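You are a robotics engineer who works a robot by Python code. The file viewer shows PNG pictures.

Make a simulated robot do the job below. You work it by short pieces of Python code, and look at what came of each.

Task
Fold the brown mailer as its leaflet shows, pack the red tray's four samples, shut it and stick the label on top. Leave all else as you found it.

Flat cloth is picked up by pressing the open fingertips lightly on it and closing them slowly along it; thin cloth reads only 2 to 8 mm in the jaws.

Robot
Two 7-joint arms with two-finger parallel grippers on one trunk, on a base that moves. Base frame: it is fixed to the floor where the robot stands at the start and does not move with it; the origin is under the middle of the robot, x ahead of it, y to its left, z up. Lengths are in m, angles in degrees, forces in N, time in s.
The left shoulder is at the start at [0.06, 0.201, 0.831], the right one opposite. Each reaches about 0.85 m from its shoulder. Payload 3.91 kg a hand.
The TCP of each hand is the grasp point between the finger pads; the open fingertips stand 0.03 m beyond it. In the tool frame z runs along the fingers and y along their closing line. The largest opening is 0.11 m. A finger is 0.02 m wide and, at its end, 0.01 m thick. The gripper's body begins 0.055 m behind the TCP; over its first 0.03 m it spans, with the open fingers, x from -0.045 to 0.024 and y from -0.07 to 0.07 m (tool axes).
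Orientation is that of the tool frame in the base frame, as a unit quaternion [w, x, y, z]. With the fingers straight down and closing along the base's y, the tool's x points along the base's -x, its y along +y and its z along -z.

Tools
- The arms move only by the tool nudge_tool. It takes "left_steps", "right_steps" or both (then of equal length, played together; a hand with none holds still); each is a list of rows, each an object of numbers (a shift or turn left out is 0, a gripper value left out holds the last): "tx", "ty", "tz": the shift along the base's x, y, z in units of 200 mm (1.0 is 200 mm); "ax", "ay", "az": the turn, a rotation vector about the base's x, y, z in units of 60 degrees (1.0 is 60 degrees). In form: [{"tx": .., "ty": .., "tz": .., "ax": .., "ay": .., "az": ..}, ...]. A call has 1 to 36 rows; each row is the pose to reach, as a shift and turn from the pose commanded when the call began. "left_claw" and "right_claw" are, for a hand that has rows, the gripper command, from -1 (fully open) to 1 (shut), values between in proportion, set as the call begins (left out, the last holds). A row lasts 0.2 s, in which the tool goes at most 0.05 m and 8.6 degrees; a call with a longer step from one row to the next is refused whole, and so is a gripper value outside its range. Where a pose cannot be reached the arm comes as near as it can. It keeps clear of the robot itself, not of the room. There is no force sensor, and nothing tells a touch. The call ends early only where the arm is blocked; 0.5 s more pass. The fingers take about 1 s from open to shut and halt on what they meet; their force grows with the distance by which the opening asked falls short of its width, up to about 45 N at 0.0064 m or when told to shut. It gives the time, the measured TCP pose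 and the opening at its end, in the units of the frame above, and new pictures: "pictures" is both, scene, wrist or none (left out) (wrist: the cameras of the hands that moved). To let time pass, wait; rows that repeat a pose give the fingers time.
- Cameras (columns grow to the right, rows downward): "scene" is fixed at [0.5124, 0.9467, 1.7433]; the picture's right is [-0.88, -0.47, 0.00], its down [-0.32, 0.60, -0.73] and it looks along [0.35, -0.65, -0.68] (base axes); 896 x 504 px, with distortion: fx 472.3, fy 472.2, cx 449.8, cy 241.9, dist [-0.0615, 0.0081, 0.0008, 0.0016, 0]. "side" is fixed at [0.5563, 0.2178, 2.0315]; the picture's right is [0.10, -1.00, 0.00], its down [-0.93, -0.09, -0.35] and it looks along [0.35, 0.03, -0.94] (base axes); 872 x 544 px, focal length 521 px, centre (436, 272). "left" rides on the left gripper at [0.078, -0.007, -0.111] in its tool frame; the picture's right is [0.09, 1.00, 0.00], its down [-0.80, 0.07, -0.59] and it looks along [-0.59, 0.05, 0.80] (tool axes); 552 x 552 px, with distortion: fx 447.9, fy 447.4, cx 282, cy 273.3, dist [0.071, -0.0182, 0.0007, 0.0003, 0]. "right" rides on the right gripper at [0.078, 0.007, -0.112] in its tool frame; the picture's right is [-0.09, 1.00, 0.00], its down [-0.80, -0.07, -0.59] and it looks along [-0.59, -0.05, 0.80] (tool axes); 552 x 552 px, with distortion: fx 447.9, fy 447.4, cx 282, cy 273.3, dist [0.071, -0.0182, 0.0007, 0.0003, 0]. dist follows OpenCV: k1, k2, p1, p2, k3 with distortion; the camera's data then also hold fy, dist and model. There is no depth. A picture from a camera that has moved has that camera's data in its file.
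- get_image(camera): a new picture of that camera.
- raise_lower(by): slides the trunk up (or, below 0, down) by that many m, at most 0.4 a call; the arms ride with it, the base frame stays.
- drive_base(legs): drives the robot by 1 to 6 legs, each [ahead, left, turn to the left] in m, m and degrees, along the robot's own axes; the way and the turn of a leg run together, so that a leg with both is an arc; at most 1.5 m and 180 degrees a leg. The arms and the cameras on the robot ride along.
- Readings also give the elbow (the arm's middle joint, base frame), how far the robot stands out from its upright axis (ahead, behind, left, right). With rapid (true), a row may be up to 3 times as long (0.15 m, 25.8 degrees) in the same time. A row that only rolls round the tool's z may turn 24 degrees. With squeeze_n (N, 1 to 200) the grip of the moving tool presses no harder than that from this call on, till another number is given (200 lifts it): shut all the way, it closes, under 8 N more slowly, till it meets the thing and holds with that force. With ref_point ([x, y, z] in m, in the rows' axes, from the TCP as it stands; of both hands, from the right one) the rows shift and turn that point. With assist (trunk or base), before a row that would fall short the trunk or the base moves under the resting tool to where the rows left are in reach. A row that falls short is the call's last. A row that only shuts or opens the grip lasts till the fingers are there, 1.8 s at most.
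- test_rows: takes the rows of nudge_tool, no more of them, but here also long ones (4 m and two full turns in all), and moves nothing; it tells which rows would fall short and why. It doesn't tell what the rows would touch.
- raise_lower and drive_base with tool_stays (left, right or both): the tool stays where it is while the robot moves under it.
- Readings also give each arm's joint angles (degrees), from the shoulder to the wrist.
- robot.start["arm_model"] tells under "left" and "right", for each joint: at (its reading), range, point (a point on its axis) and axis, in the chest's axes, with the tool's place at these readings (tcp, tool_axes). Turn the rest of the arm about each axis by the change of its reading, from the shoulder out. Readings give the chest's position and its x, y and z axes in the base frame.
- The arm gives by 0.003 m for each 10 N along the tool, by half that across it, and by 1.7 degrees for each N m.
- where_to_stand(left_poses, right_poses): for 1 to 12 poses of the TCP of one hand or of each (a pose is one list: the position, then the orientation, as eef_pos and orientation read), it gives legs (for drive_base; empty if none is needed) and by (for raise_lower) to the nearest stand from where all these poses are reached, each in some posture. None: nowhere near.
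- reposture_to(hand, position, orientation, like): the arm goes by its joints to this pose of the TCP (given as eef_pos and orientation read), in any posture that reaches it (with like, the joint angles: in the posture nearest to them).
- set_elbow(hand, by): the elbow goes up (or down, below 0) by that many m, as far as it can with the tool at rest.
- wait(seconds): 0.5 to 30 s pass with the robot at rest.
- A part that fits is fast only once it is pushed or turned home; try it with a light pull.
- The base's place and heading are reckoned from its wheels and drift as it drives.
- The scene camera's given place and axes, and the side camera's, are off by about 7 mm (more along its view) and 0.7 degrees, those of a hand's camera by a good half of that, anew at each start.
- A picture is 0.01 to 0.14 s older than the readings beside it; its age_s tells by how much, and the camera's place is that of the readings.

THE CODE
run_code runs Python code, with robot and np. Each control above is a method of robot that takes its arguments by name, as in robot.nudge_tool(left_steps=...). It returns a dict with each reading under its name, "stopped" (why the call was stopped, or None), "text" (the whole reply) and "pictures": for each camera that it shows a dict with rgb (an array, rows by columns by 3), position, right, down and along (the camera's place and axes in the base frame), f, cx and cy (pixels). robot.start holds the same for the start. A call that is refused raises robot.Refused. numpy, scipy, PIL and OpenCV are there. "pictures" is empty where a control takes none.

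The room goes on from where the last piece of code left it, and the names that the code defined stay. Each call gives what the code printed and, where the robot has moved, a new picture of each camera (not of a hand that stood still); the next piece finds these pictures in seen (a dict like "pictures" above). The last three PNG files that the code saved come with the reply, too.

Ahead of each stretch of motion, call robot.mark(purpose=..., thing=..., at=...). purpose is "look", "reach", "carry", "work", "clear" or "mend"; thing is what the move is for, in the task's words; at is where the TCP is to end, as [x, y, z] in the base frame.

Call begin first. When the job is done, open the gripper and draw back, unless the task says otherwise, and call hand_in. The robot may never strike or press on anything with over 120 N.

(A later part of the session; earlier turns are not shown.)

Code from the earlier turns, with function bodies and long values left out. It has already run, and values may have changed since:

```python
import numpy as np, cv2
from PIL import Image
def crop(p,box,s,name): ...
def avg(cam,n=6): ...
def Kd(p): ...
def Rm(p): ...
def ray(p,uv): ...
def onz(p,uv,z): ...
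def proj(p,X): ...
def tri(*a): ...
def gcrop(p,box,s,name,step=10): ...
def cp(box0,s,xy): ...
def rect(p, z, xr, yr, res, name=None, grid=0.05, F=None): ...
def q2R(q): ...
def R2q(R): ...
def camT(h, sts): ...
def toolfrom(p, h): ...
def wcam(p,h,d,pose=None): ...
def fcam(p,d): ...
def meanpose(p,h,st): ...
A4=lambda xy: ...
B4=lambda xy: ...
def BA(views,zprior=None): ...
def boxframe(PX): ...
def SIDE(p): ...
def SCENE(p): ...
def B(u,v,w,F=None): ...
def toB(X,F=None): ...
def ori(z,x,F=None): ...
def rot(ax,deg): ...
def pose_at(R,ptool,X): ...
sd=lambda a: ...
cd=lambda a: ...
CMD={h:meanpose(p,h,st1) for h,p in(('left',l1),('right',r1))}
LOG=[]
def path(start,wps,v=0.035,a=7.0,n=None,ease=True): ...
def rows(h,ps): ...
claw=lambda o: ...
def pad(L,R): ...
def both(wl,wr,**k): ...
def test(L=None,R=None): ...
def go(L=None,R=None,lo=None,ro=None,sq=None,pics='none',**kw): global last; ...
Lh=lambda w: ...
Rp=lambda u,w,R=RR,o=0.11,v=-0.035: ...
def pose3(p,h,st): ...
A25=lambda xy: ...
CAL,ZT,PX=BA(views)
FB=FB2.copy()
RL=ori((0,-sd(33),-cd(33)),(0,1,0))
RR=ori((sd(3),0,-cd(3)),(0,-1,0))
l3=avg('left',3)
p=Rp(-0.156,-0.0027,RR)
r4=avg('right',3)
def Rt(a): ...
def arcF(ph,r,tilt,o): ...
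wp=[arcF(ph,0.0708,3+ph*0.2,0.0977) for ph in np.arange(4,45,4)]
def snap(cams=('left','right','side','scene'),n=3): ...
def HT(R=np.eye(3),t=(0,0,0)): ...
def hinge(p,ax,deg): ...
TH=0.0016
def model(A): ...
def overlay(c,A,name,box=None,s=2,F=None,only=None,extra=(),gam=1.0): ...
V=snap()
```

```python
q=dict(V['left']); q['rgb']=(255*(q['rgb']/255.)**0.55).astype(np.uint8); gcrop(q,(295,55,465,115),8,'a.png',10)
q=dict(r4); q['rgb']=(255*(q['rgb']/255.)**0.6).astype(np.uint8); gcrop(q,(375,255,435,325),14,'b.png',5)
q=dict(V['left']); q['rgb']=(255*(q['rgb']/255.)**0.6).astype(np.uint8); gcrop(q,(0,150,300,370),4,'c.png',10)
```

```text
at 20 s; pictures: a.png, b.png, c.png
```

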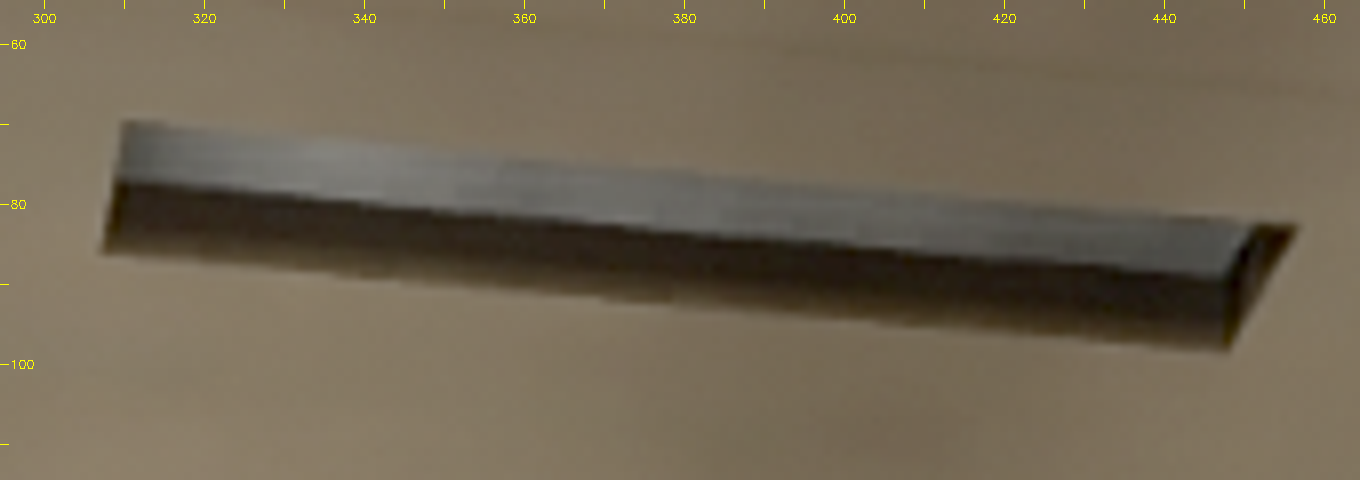

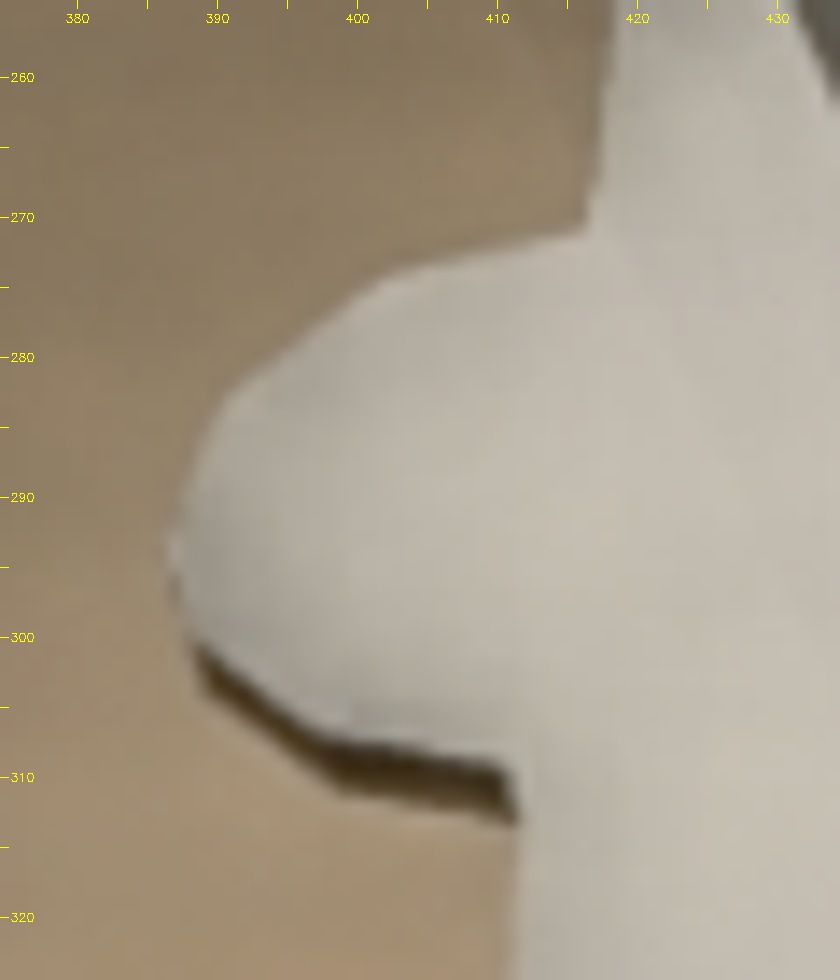

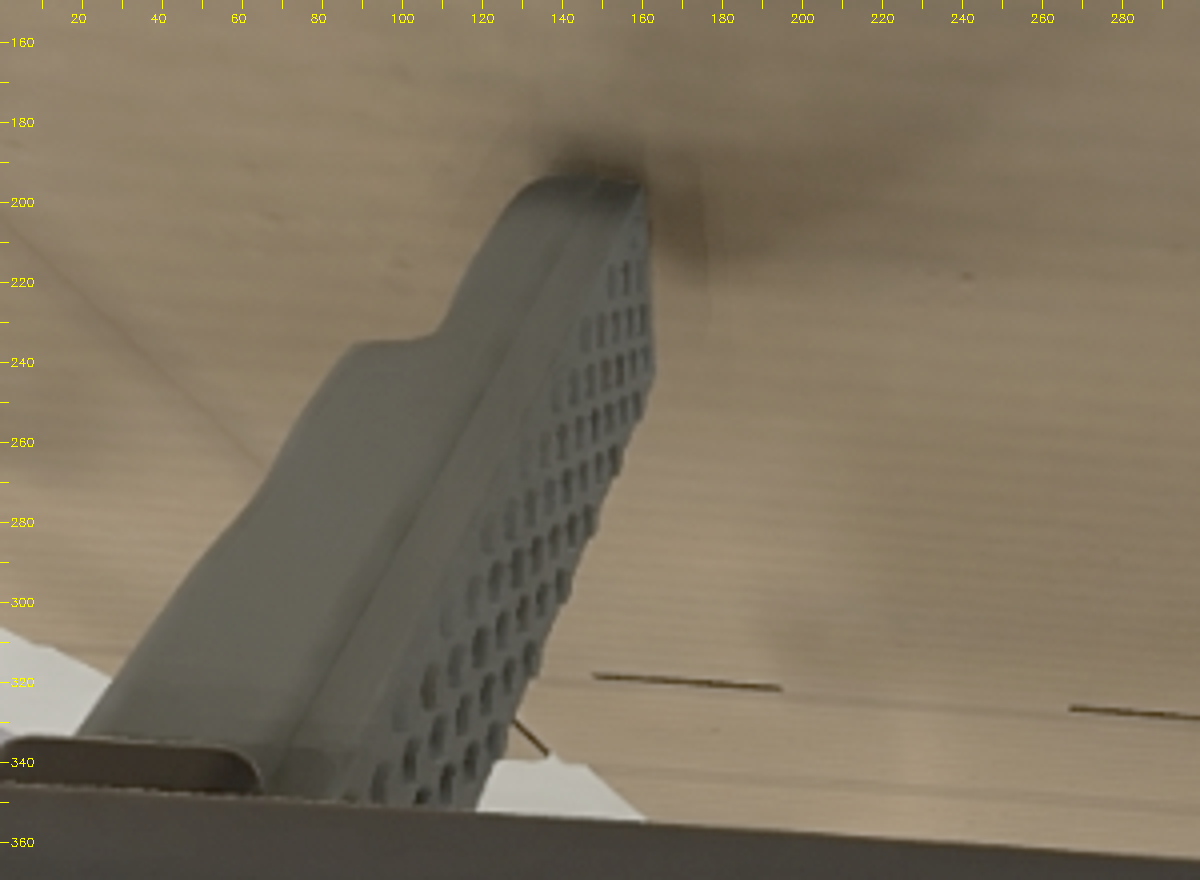

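```python
def thick(c,top,bot):
    X=onz(c,top,FB[2,3]); ts=np.linspace(0,0.006,601); e=[np.linalg.norm(proj(c,X-[0,0,t])[0]-bot) for t in ts]; return toB(X),ts[np.argmin(e)],min(e)
print(thick(V['left'],(447.7,98.3),(447.7,89.3)))
c4=wcam(r4,'right',CAL['right'],pose3(r4,'right',LOG[-2][1])); print(thick(c4,(411.5,313.4),(410.6,309.2)))
print([toB(onz(V['left'],p,FB[2,3])) for p in [(307.2,86),(309.8,69.3),(457,82.5),(447.7,98.3)]])
c=V['right']; print([toB(onz(c,cp((0,0),2.3,p),FB[2,3])) for p in [(1143,2),(1060,480),(1015,775)]])
```

```text
(array([0.0592, 0.1142, 0.    ]), np.float64(0.0026000000000000003), np.float64(0.6725360680924185))
(array([-0.152 ,  0.0114,  0.    ]), np.float64(0.0025700000000000002), np.float64(0.27698929546546563))
[array([0.0263, 0.1139, 0.    ]), array([0.0262, 0.1188, 0.    ]), array([0.0591, 0.119 , 0.    ]), array([0.0592, 0.1142, 0.    ])]
[array([-0.148 , -0.0901,  0.    ]), array([-0.1484, -0.0106,  0.    ]), array([-0.1492,  0.07  ,  0.    ])]
at 20 s; pictures: none, as the robot has not moved
```

```python
TH=0.0026
robot.mark(purpose='mend',thing='brown mailer front wall',at=list(map(float,Rp(-0.1535,-0.004,Rt(2),0.104,-0.028)[1])))
R=path(CMD['right'],[Rp(-0.152,0.02,Rt(4),0.104,-0.03),Rp(-0.1535,0.004,Rt(2),0.104,-0.028),Rp(-0.1535,-0.0042,Rt(2),0.104,-0.028)],v=0.012)
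st=go(None,R,ro=0.104,sq=20)
V=snap(('right',)); print((toolfrom(avg('right',1),'right')[1]-CMD['right'][1])@FB[:3,:3]*1000)
gcrop(V['right'],(360,140,500,320),6,'a.png',10)
```

```text
left B [0.0263 0.0692 0.0327] err mm [1.3 1.3 7.1] deg [-0.4 -0.   0.1] open 0.0846 q [15.5, 40.3, 16.8, 97.1, 3.7, 44.3, -95.3]
right B [-0.1034 -0.0276  0.0308] err mm [-0.8  0.4  3.2] deg [ 0.1  0.2 -0. ] open 0.103 q [-23.8, 44.4, 19.4, 108.9, -41.5, 49.0, -17.5]
t 21.6 chest [0.2852, 0.263, 0.9802]
[ 0.5636 -1.3732  2.4439]
at 22 s; pictures: scene, right, side, a.png
```

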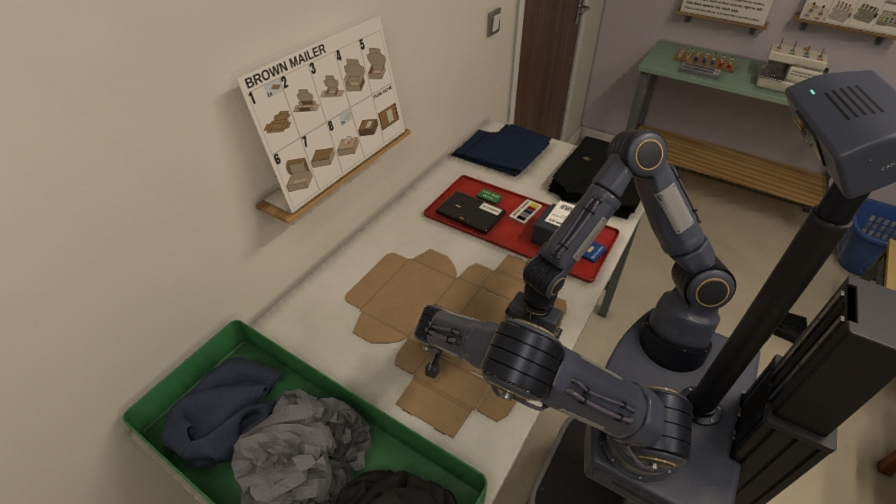

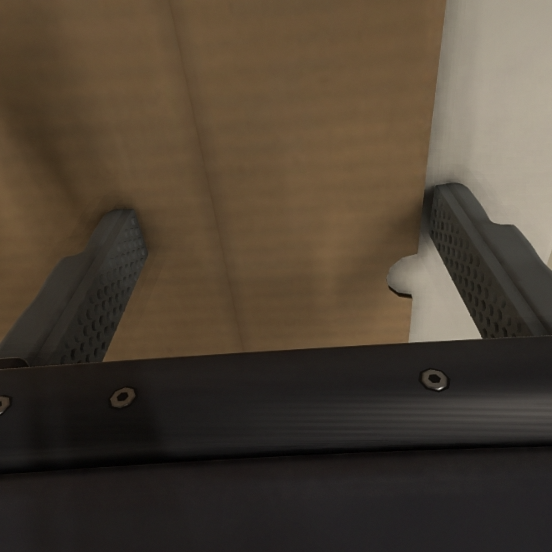

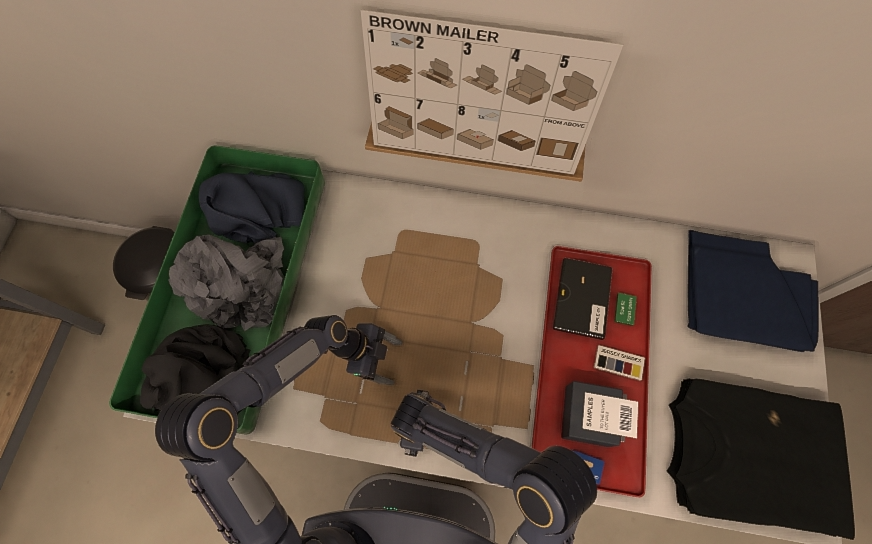

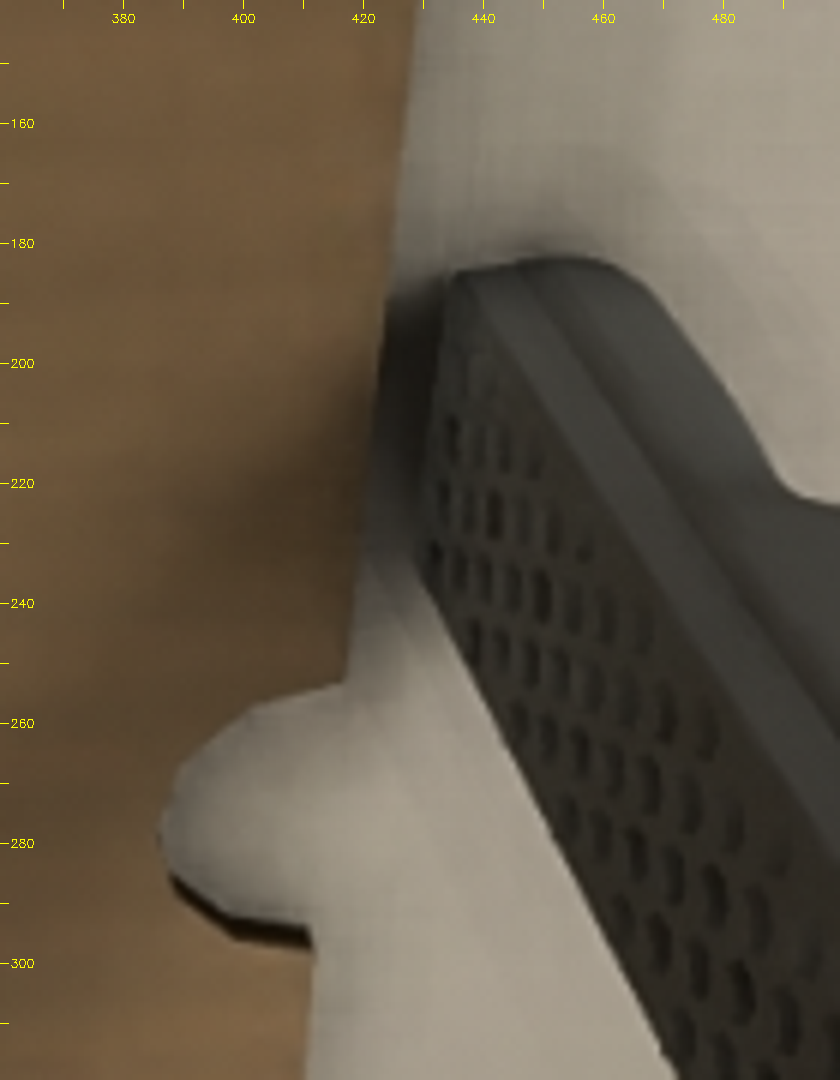

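```python
robot.mark(purpose='work',thing='brown mailer front wall',at=list(map(float,Rp(-0.150,0.01,Rt(14),0.095,-0.028)[1])))
st=go([Lh(-0.0065)],[Rp(-0.1535,-0.0040,Rt(2),0.104,-0.028)],ro=0.084,sq=5,pics='wrist')
Image.fromarray(st['pictures']['right']['rgb']).crop((340,140,520,320)).resize((900,900),Image.BICUBIC).save('a.png')
```

```text
left B [0.0262 0.0693 0.0327] err mm [1.2 1.4 8.6] deg [-0.5 -0.1  0.2] open 0.0846 q [15.6, 40.4, 16.8, 96.9, 3.7, 44.4, -95.3]
right B [-0.1056 -0.0271  0.0301] err mm [-3.   0.9  2.3] deg [0.2 0.2 0.2] open 0.0929 q [-22.8, 44.6, 20.6, 109.1, -42.4, 49.2, -17.0]
t 22.6 chest [0.2845, 0.2624, 0.9799]
at 23 s; pictures: scene, right, side, a.png
```

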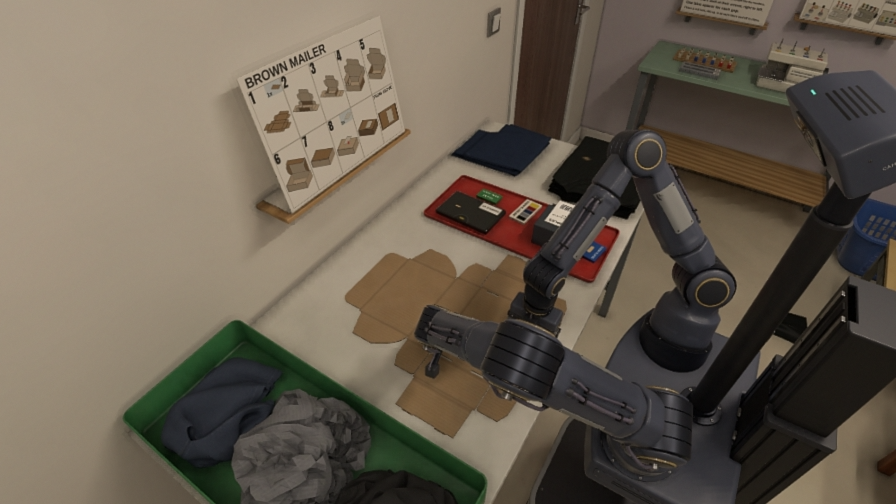

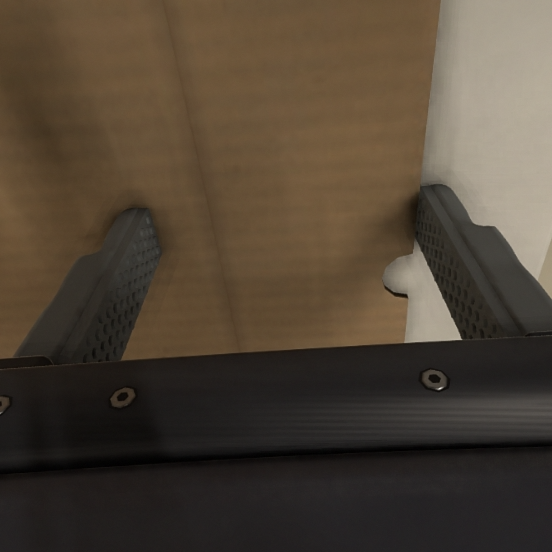

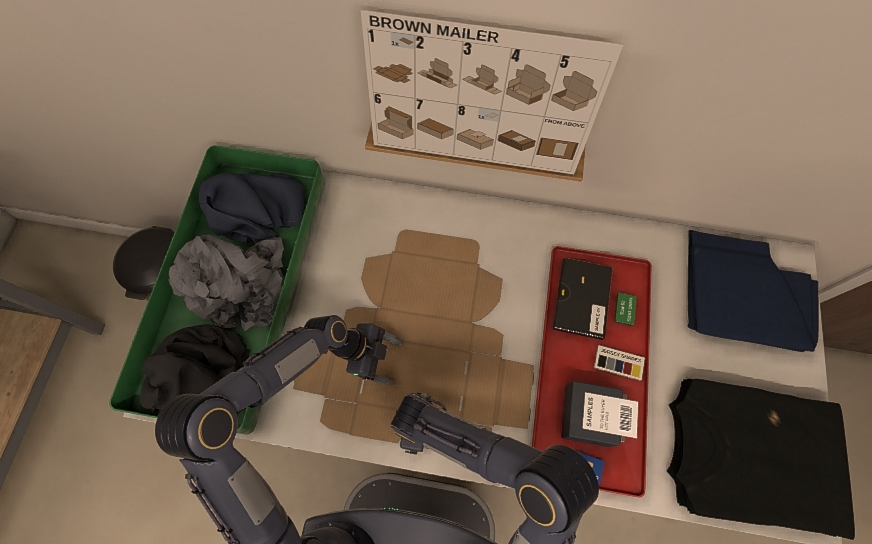

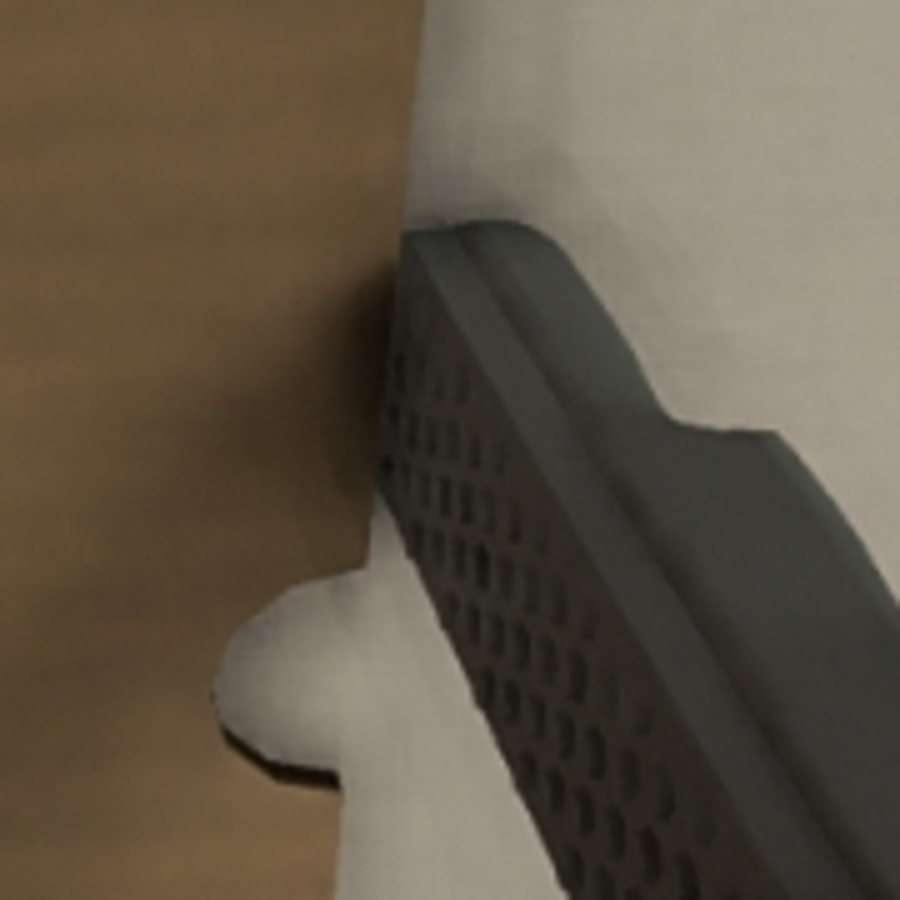

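```python
o=0.0929
R=[Rp(-0.1478,0.0005,Rt(7),o,-0.028),Rp(-0.1474,0.005,Rt(12),o,-0.028),Rp(-0.1468,0.009,Rt(15),o,-0.028)]
st=go(None,R,pics='wrist')
Image.fromarray(st['pictures']['right']['rgb']).crop((340,140,520,320)).resize((900,900),Image.BICUBIC).save('a.png')
```

```text
left B [0.0251 0.0689 0.0317] err mm [0.1 1.  7.6] deg [-0.5 -0.1  0.3] open 0.0847 q [15.6, 40.3, 16.8, 97.0, 3.8, 44.2, -95.2]
right B [-0.1104 -0.0288  0.0508] err mm [-0.7 -0.8  0.8] deg [ 0.1 -0.   0.1] open 0.0838 q [-32.9, 38.3, 14.8, 117.0, -54.1, 43.2, -1.7]
t 27.2 chest [0.2861, 0.2618, 0.9789]
at 27 s; pictures: scene, right, side, a.png
```

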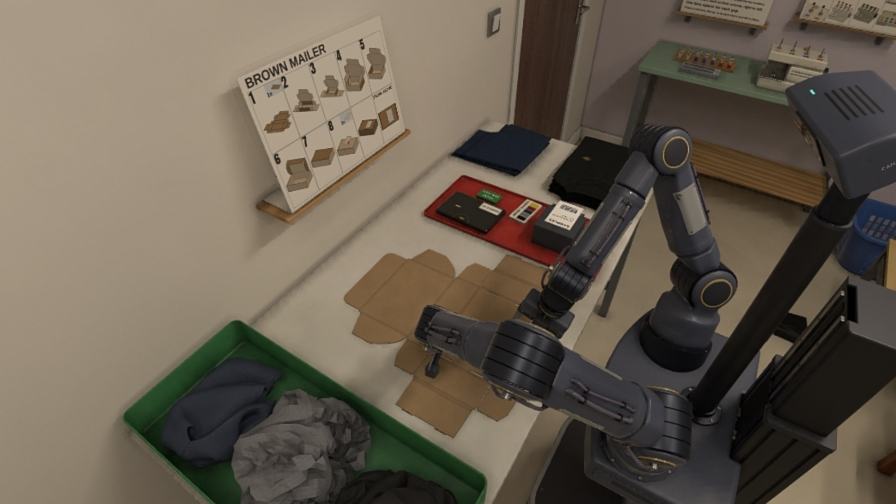

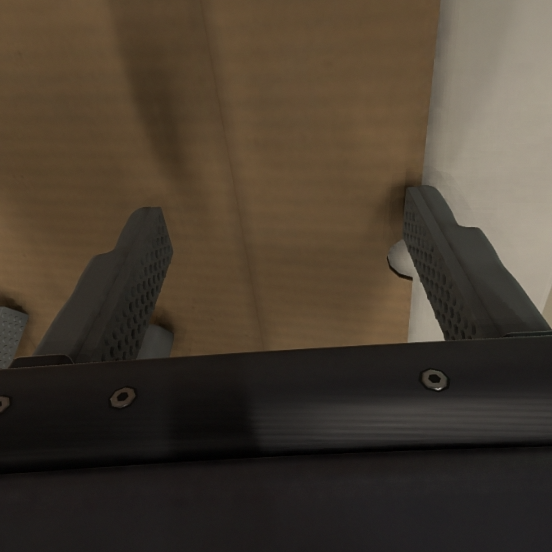

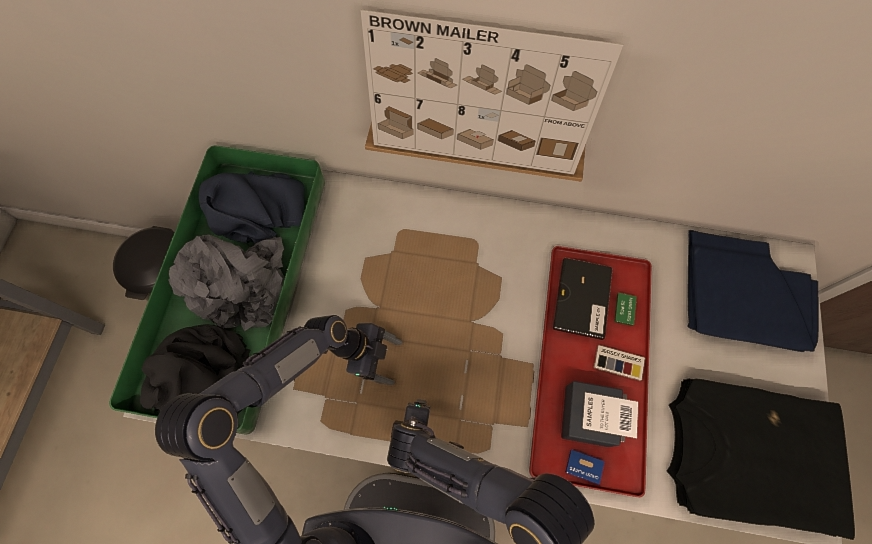

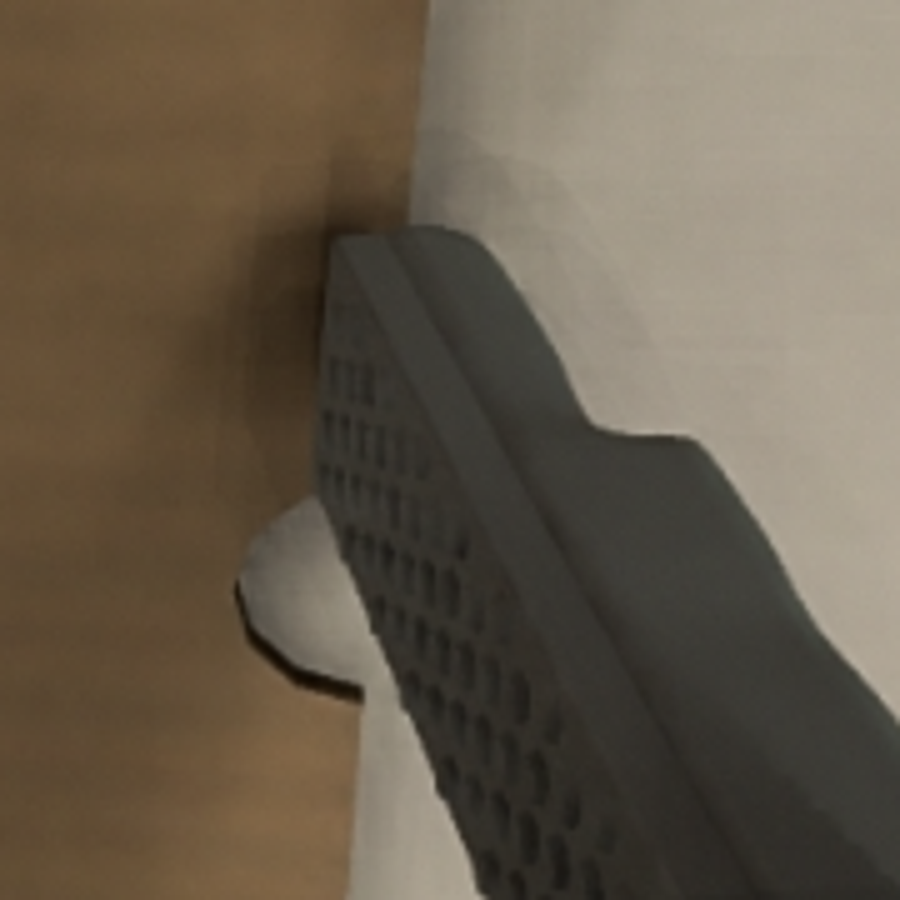

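```python
V=snap()
a=l3['rgb'][:380].astype(float); b=V['left']['rgb'][:380].astype(float)
m=np.stack([a.mean(2),b.mean(2),b.mean(2)],-1); m=(255*(m/m.max())**0.7).astype(np.uint8)
Image.fromarray(m).resize((1380,950),Image.BICUBIC).save('a.png')
overlay(V['right'],{},'b.png',(0,0,552,380),2.3); overlay(V['side'],{},'c.png',(280,220,550,470),4.5)
```

```text
at 27 s; pictures: a.png, b.png, c.png
```

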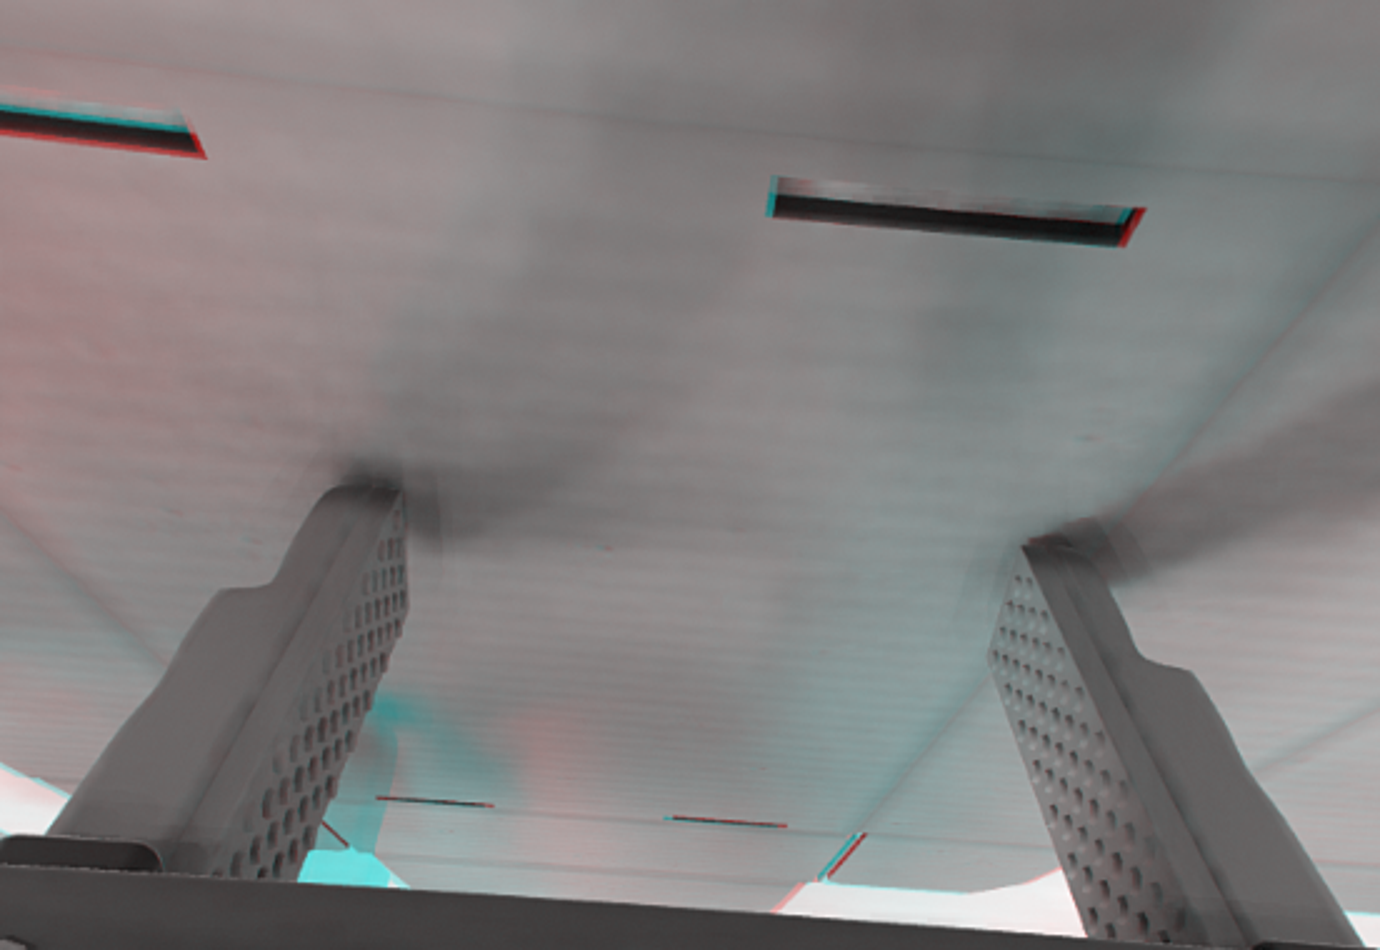

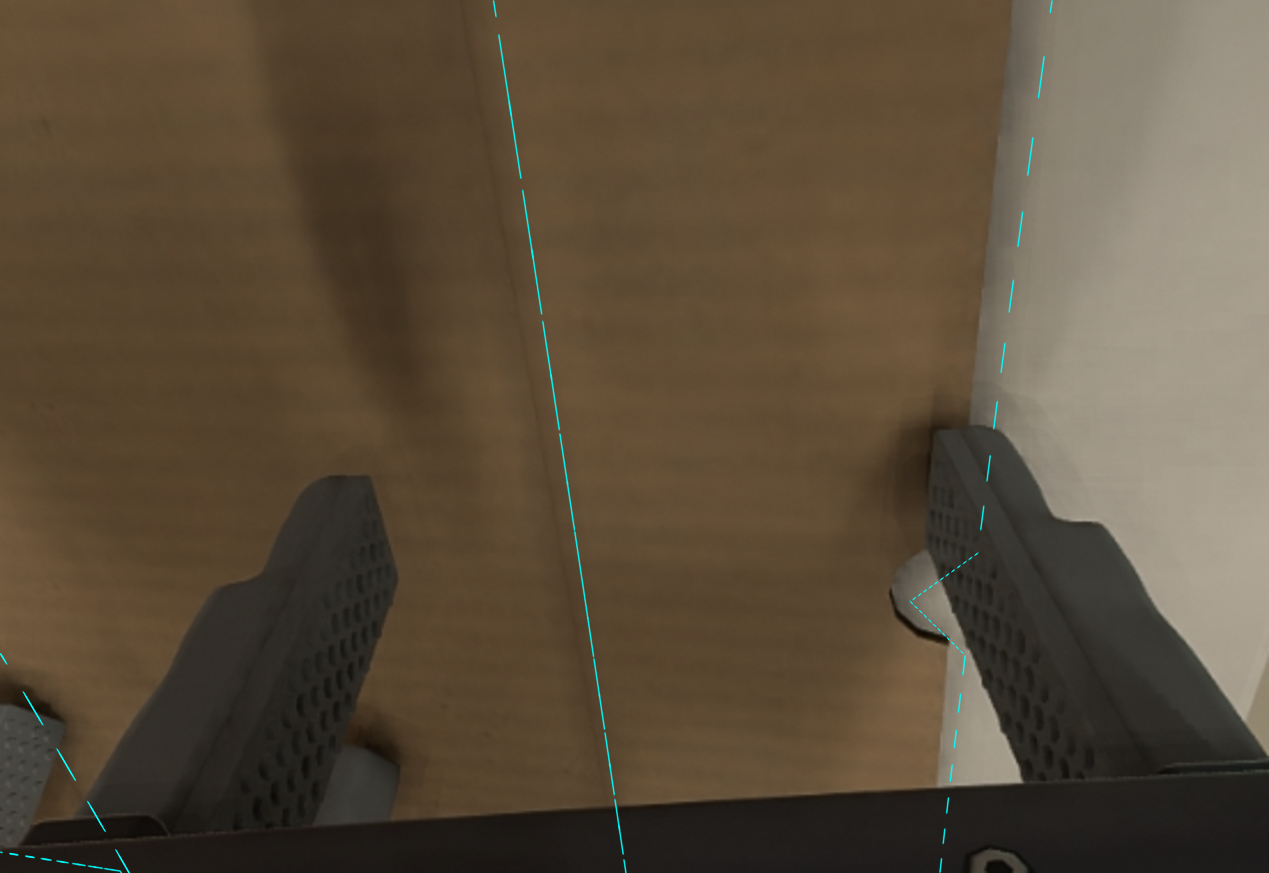

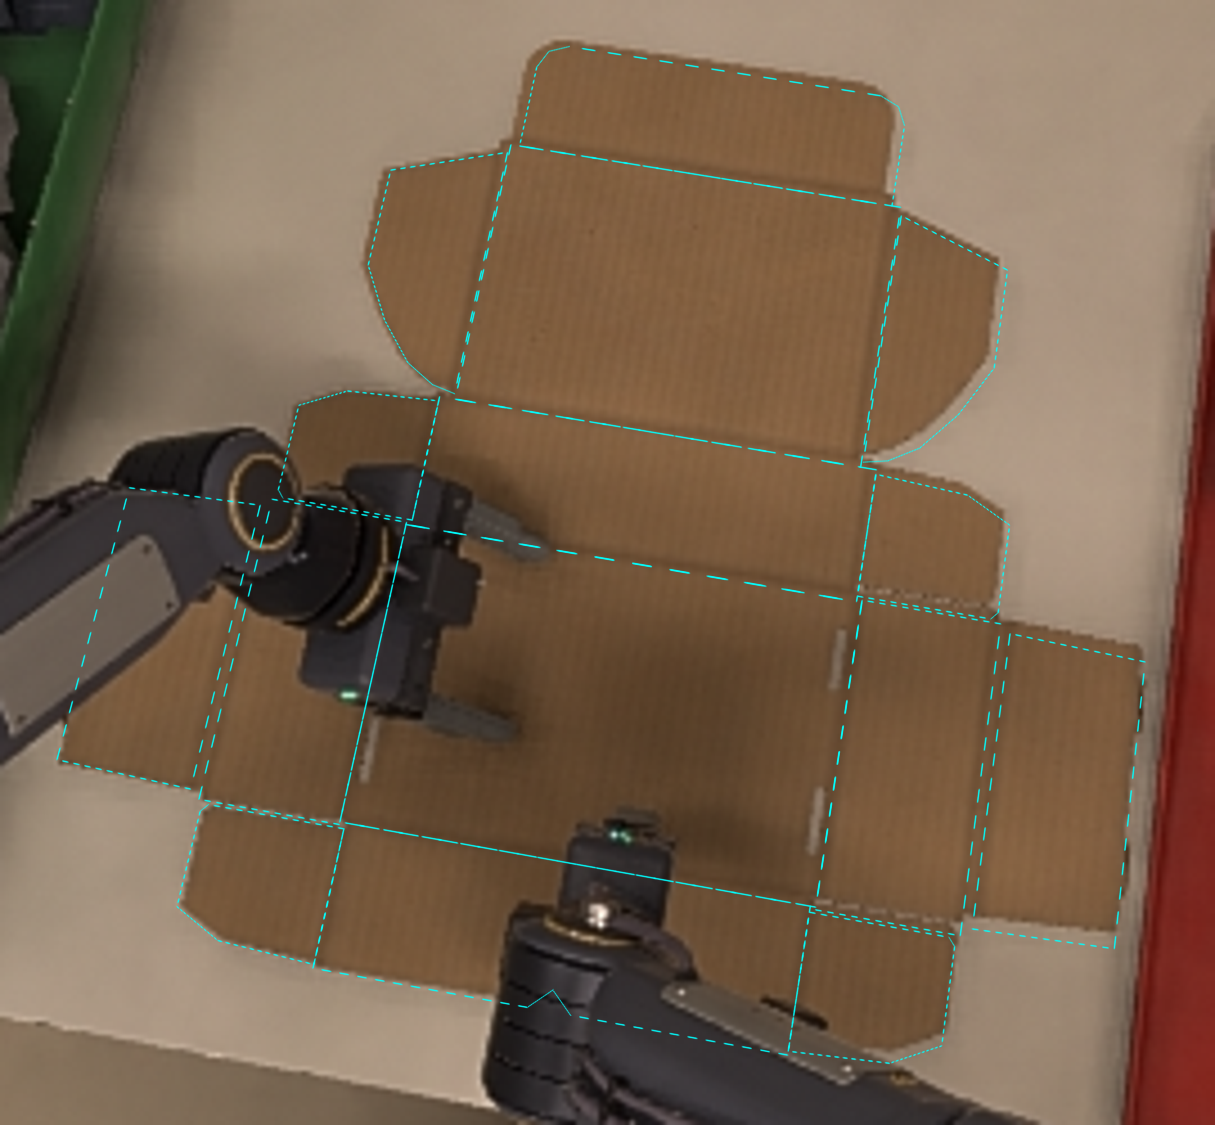

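```python
F0=FB.copy()
RL2=rot((0,0,1),-0.8)@RL
def Lh2(u,v,w,R=RL2): return pose_at(R,(0.01,0,0.03),B(u,v,w))
L=[Lh2(0.025,0.06,-0.0025,RL)]+path(Lh2(0.025,0.06,-0.0025,RL),[Lh2(-0.043,0.08,-0.0025)],n=8)
R=path(CMD['right'],[Rp(-0.17,0.028,Rt(18),0.06,-0.026),Rp(-0.226,0.02,Rt(25),0.06,-0.018)],n=9)
test(L,R)
test([L[-1]],[Rp(-0.222,-0.014,Rt(25),0.06,-0.018)])
print(toB(onz(V['side'],(400,507),0.82)),toB(onz(V['side'],(400,507),0.78)))
```

```text
9 rows: every row is in reach
1 rows: every row is in reach
[-0.277 -0.023  0.019] [-0.28  -0.021 -0.021]
at 27 s; pictures: scene, side
```

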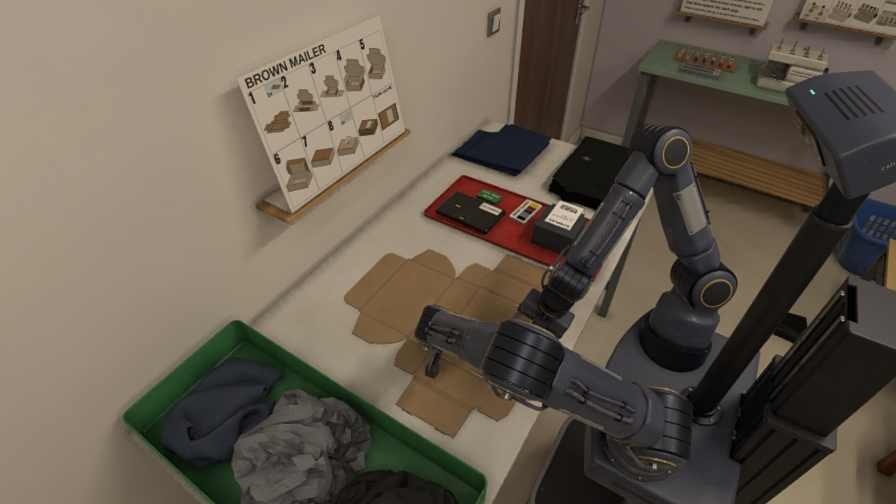

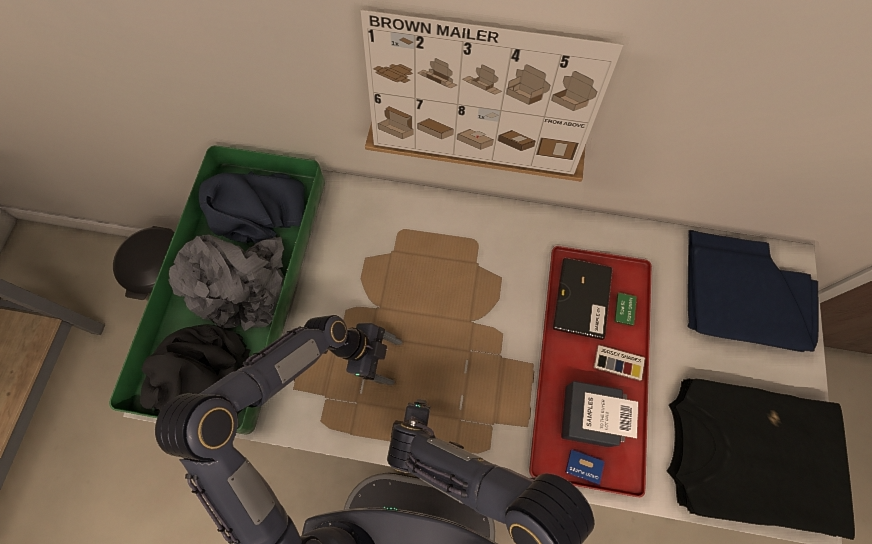

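```python
robot.mark(purpose='work',thing='brown mailer (slide it to the table edge)',at=list(map(float,L[-1][1])))
st=go(L,R,ro=0.06,sq=30)
V=snap()
def shiftF(F,du,dv,deg,dw=0):
    return F@HT(rot((0,0,1),deg) if deg else np.eye(3),(du,dv,dw))
Fg=shiftF(F0,-0.066,0.02,0.4)
overlay(V['right'],{},'b.png',(0,0,552,380),2.3,F=Fg); overlay(V['side'],{},'c.png',(270,240,540,490),4.5,F=Fg); overlay(V['left'],{},'a.png',(0,0,552,380),2.3,F=Fg)
```

```text
left B [-0.043   0.0888  0.0325] err mm [-0.1  0.8  4.4] deg [-0.4  0.  -0.1] open 0.0848 q [22.1, 32.2, 19.0, 111.4, 5.1, 39.7, -100.5]
right B [-0.211  -0.0166  0.059 ] err mm [ 0.4  1.4 -0.9] deg [-0.1  0.1  0.1] open 0.0601 q [-54.4, 34.6, 14.6, 130.6, -62.9, 44.8, 29.8]
t 29.5 chest [0.286, 0.2618, 0.9788]
at 29 s; pictures: scene, right, left, side, b.png, c.png, a.png
```

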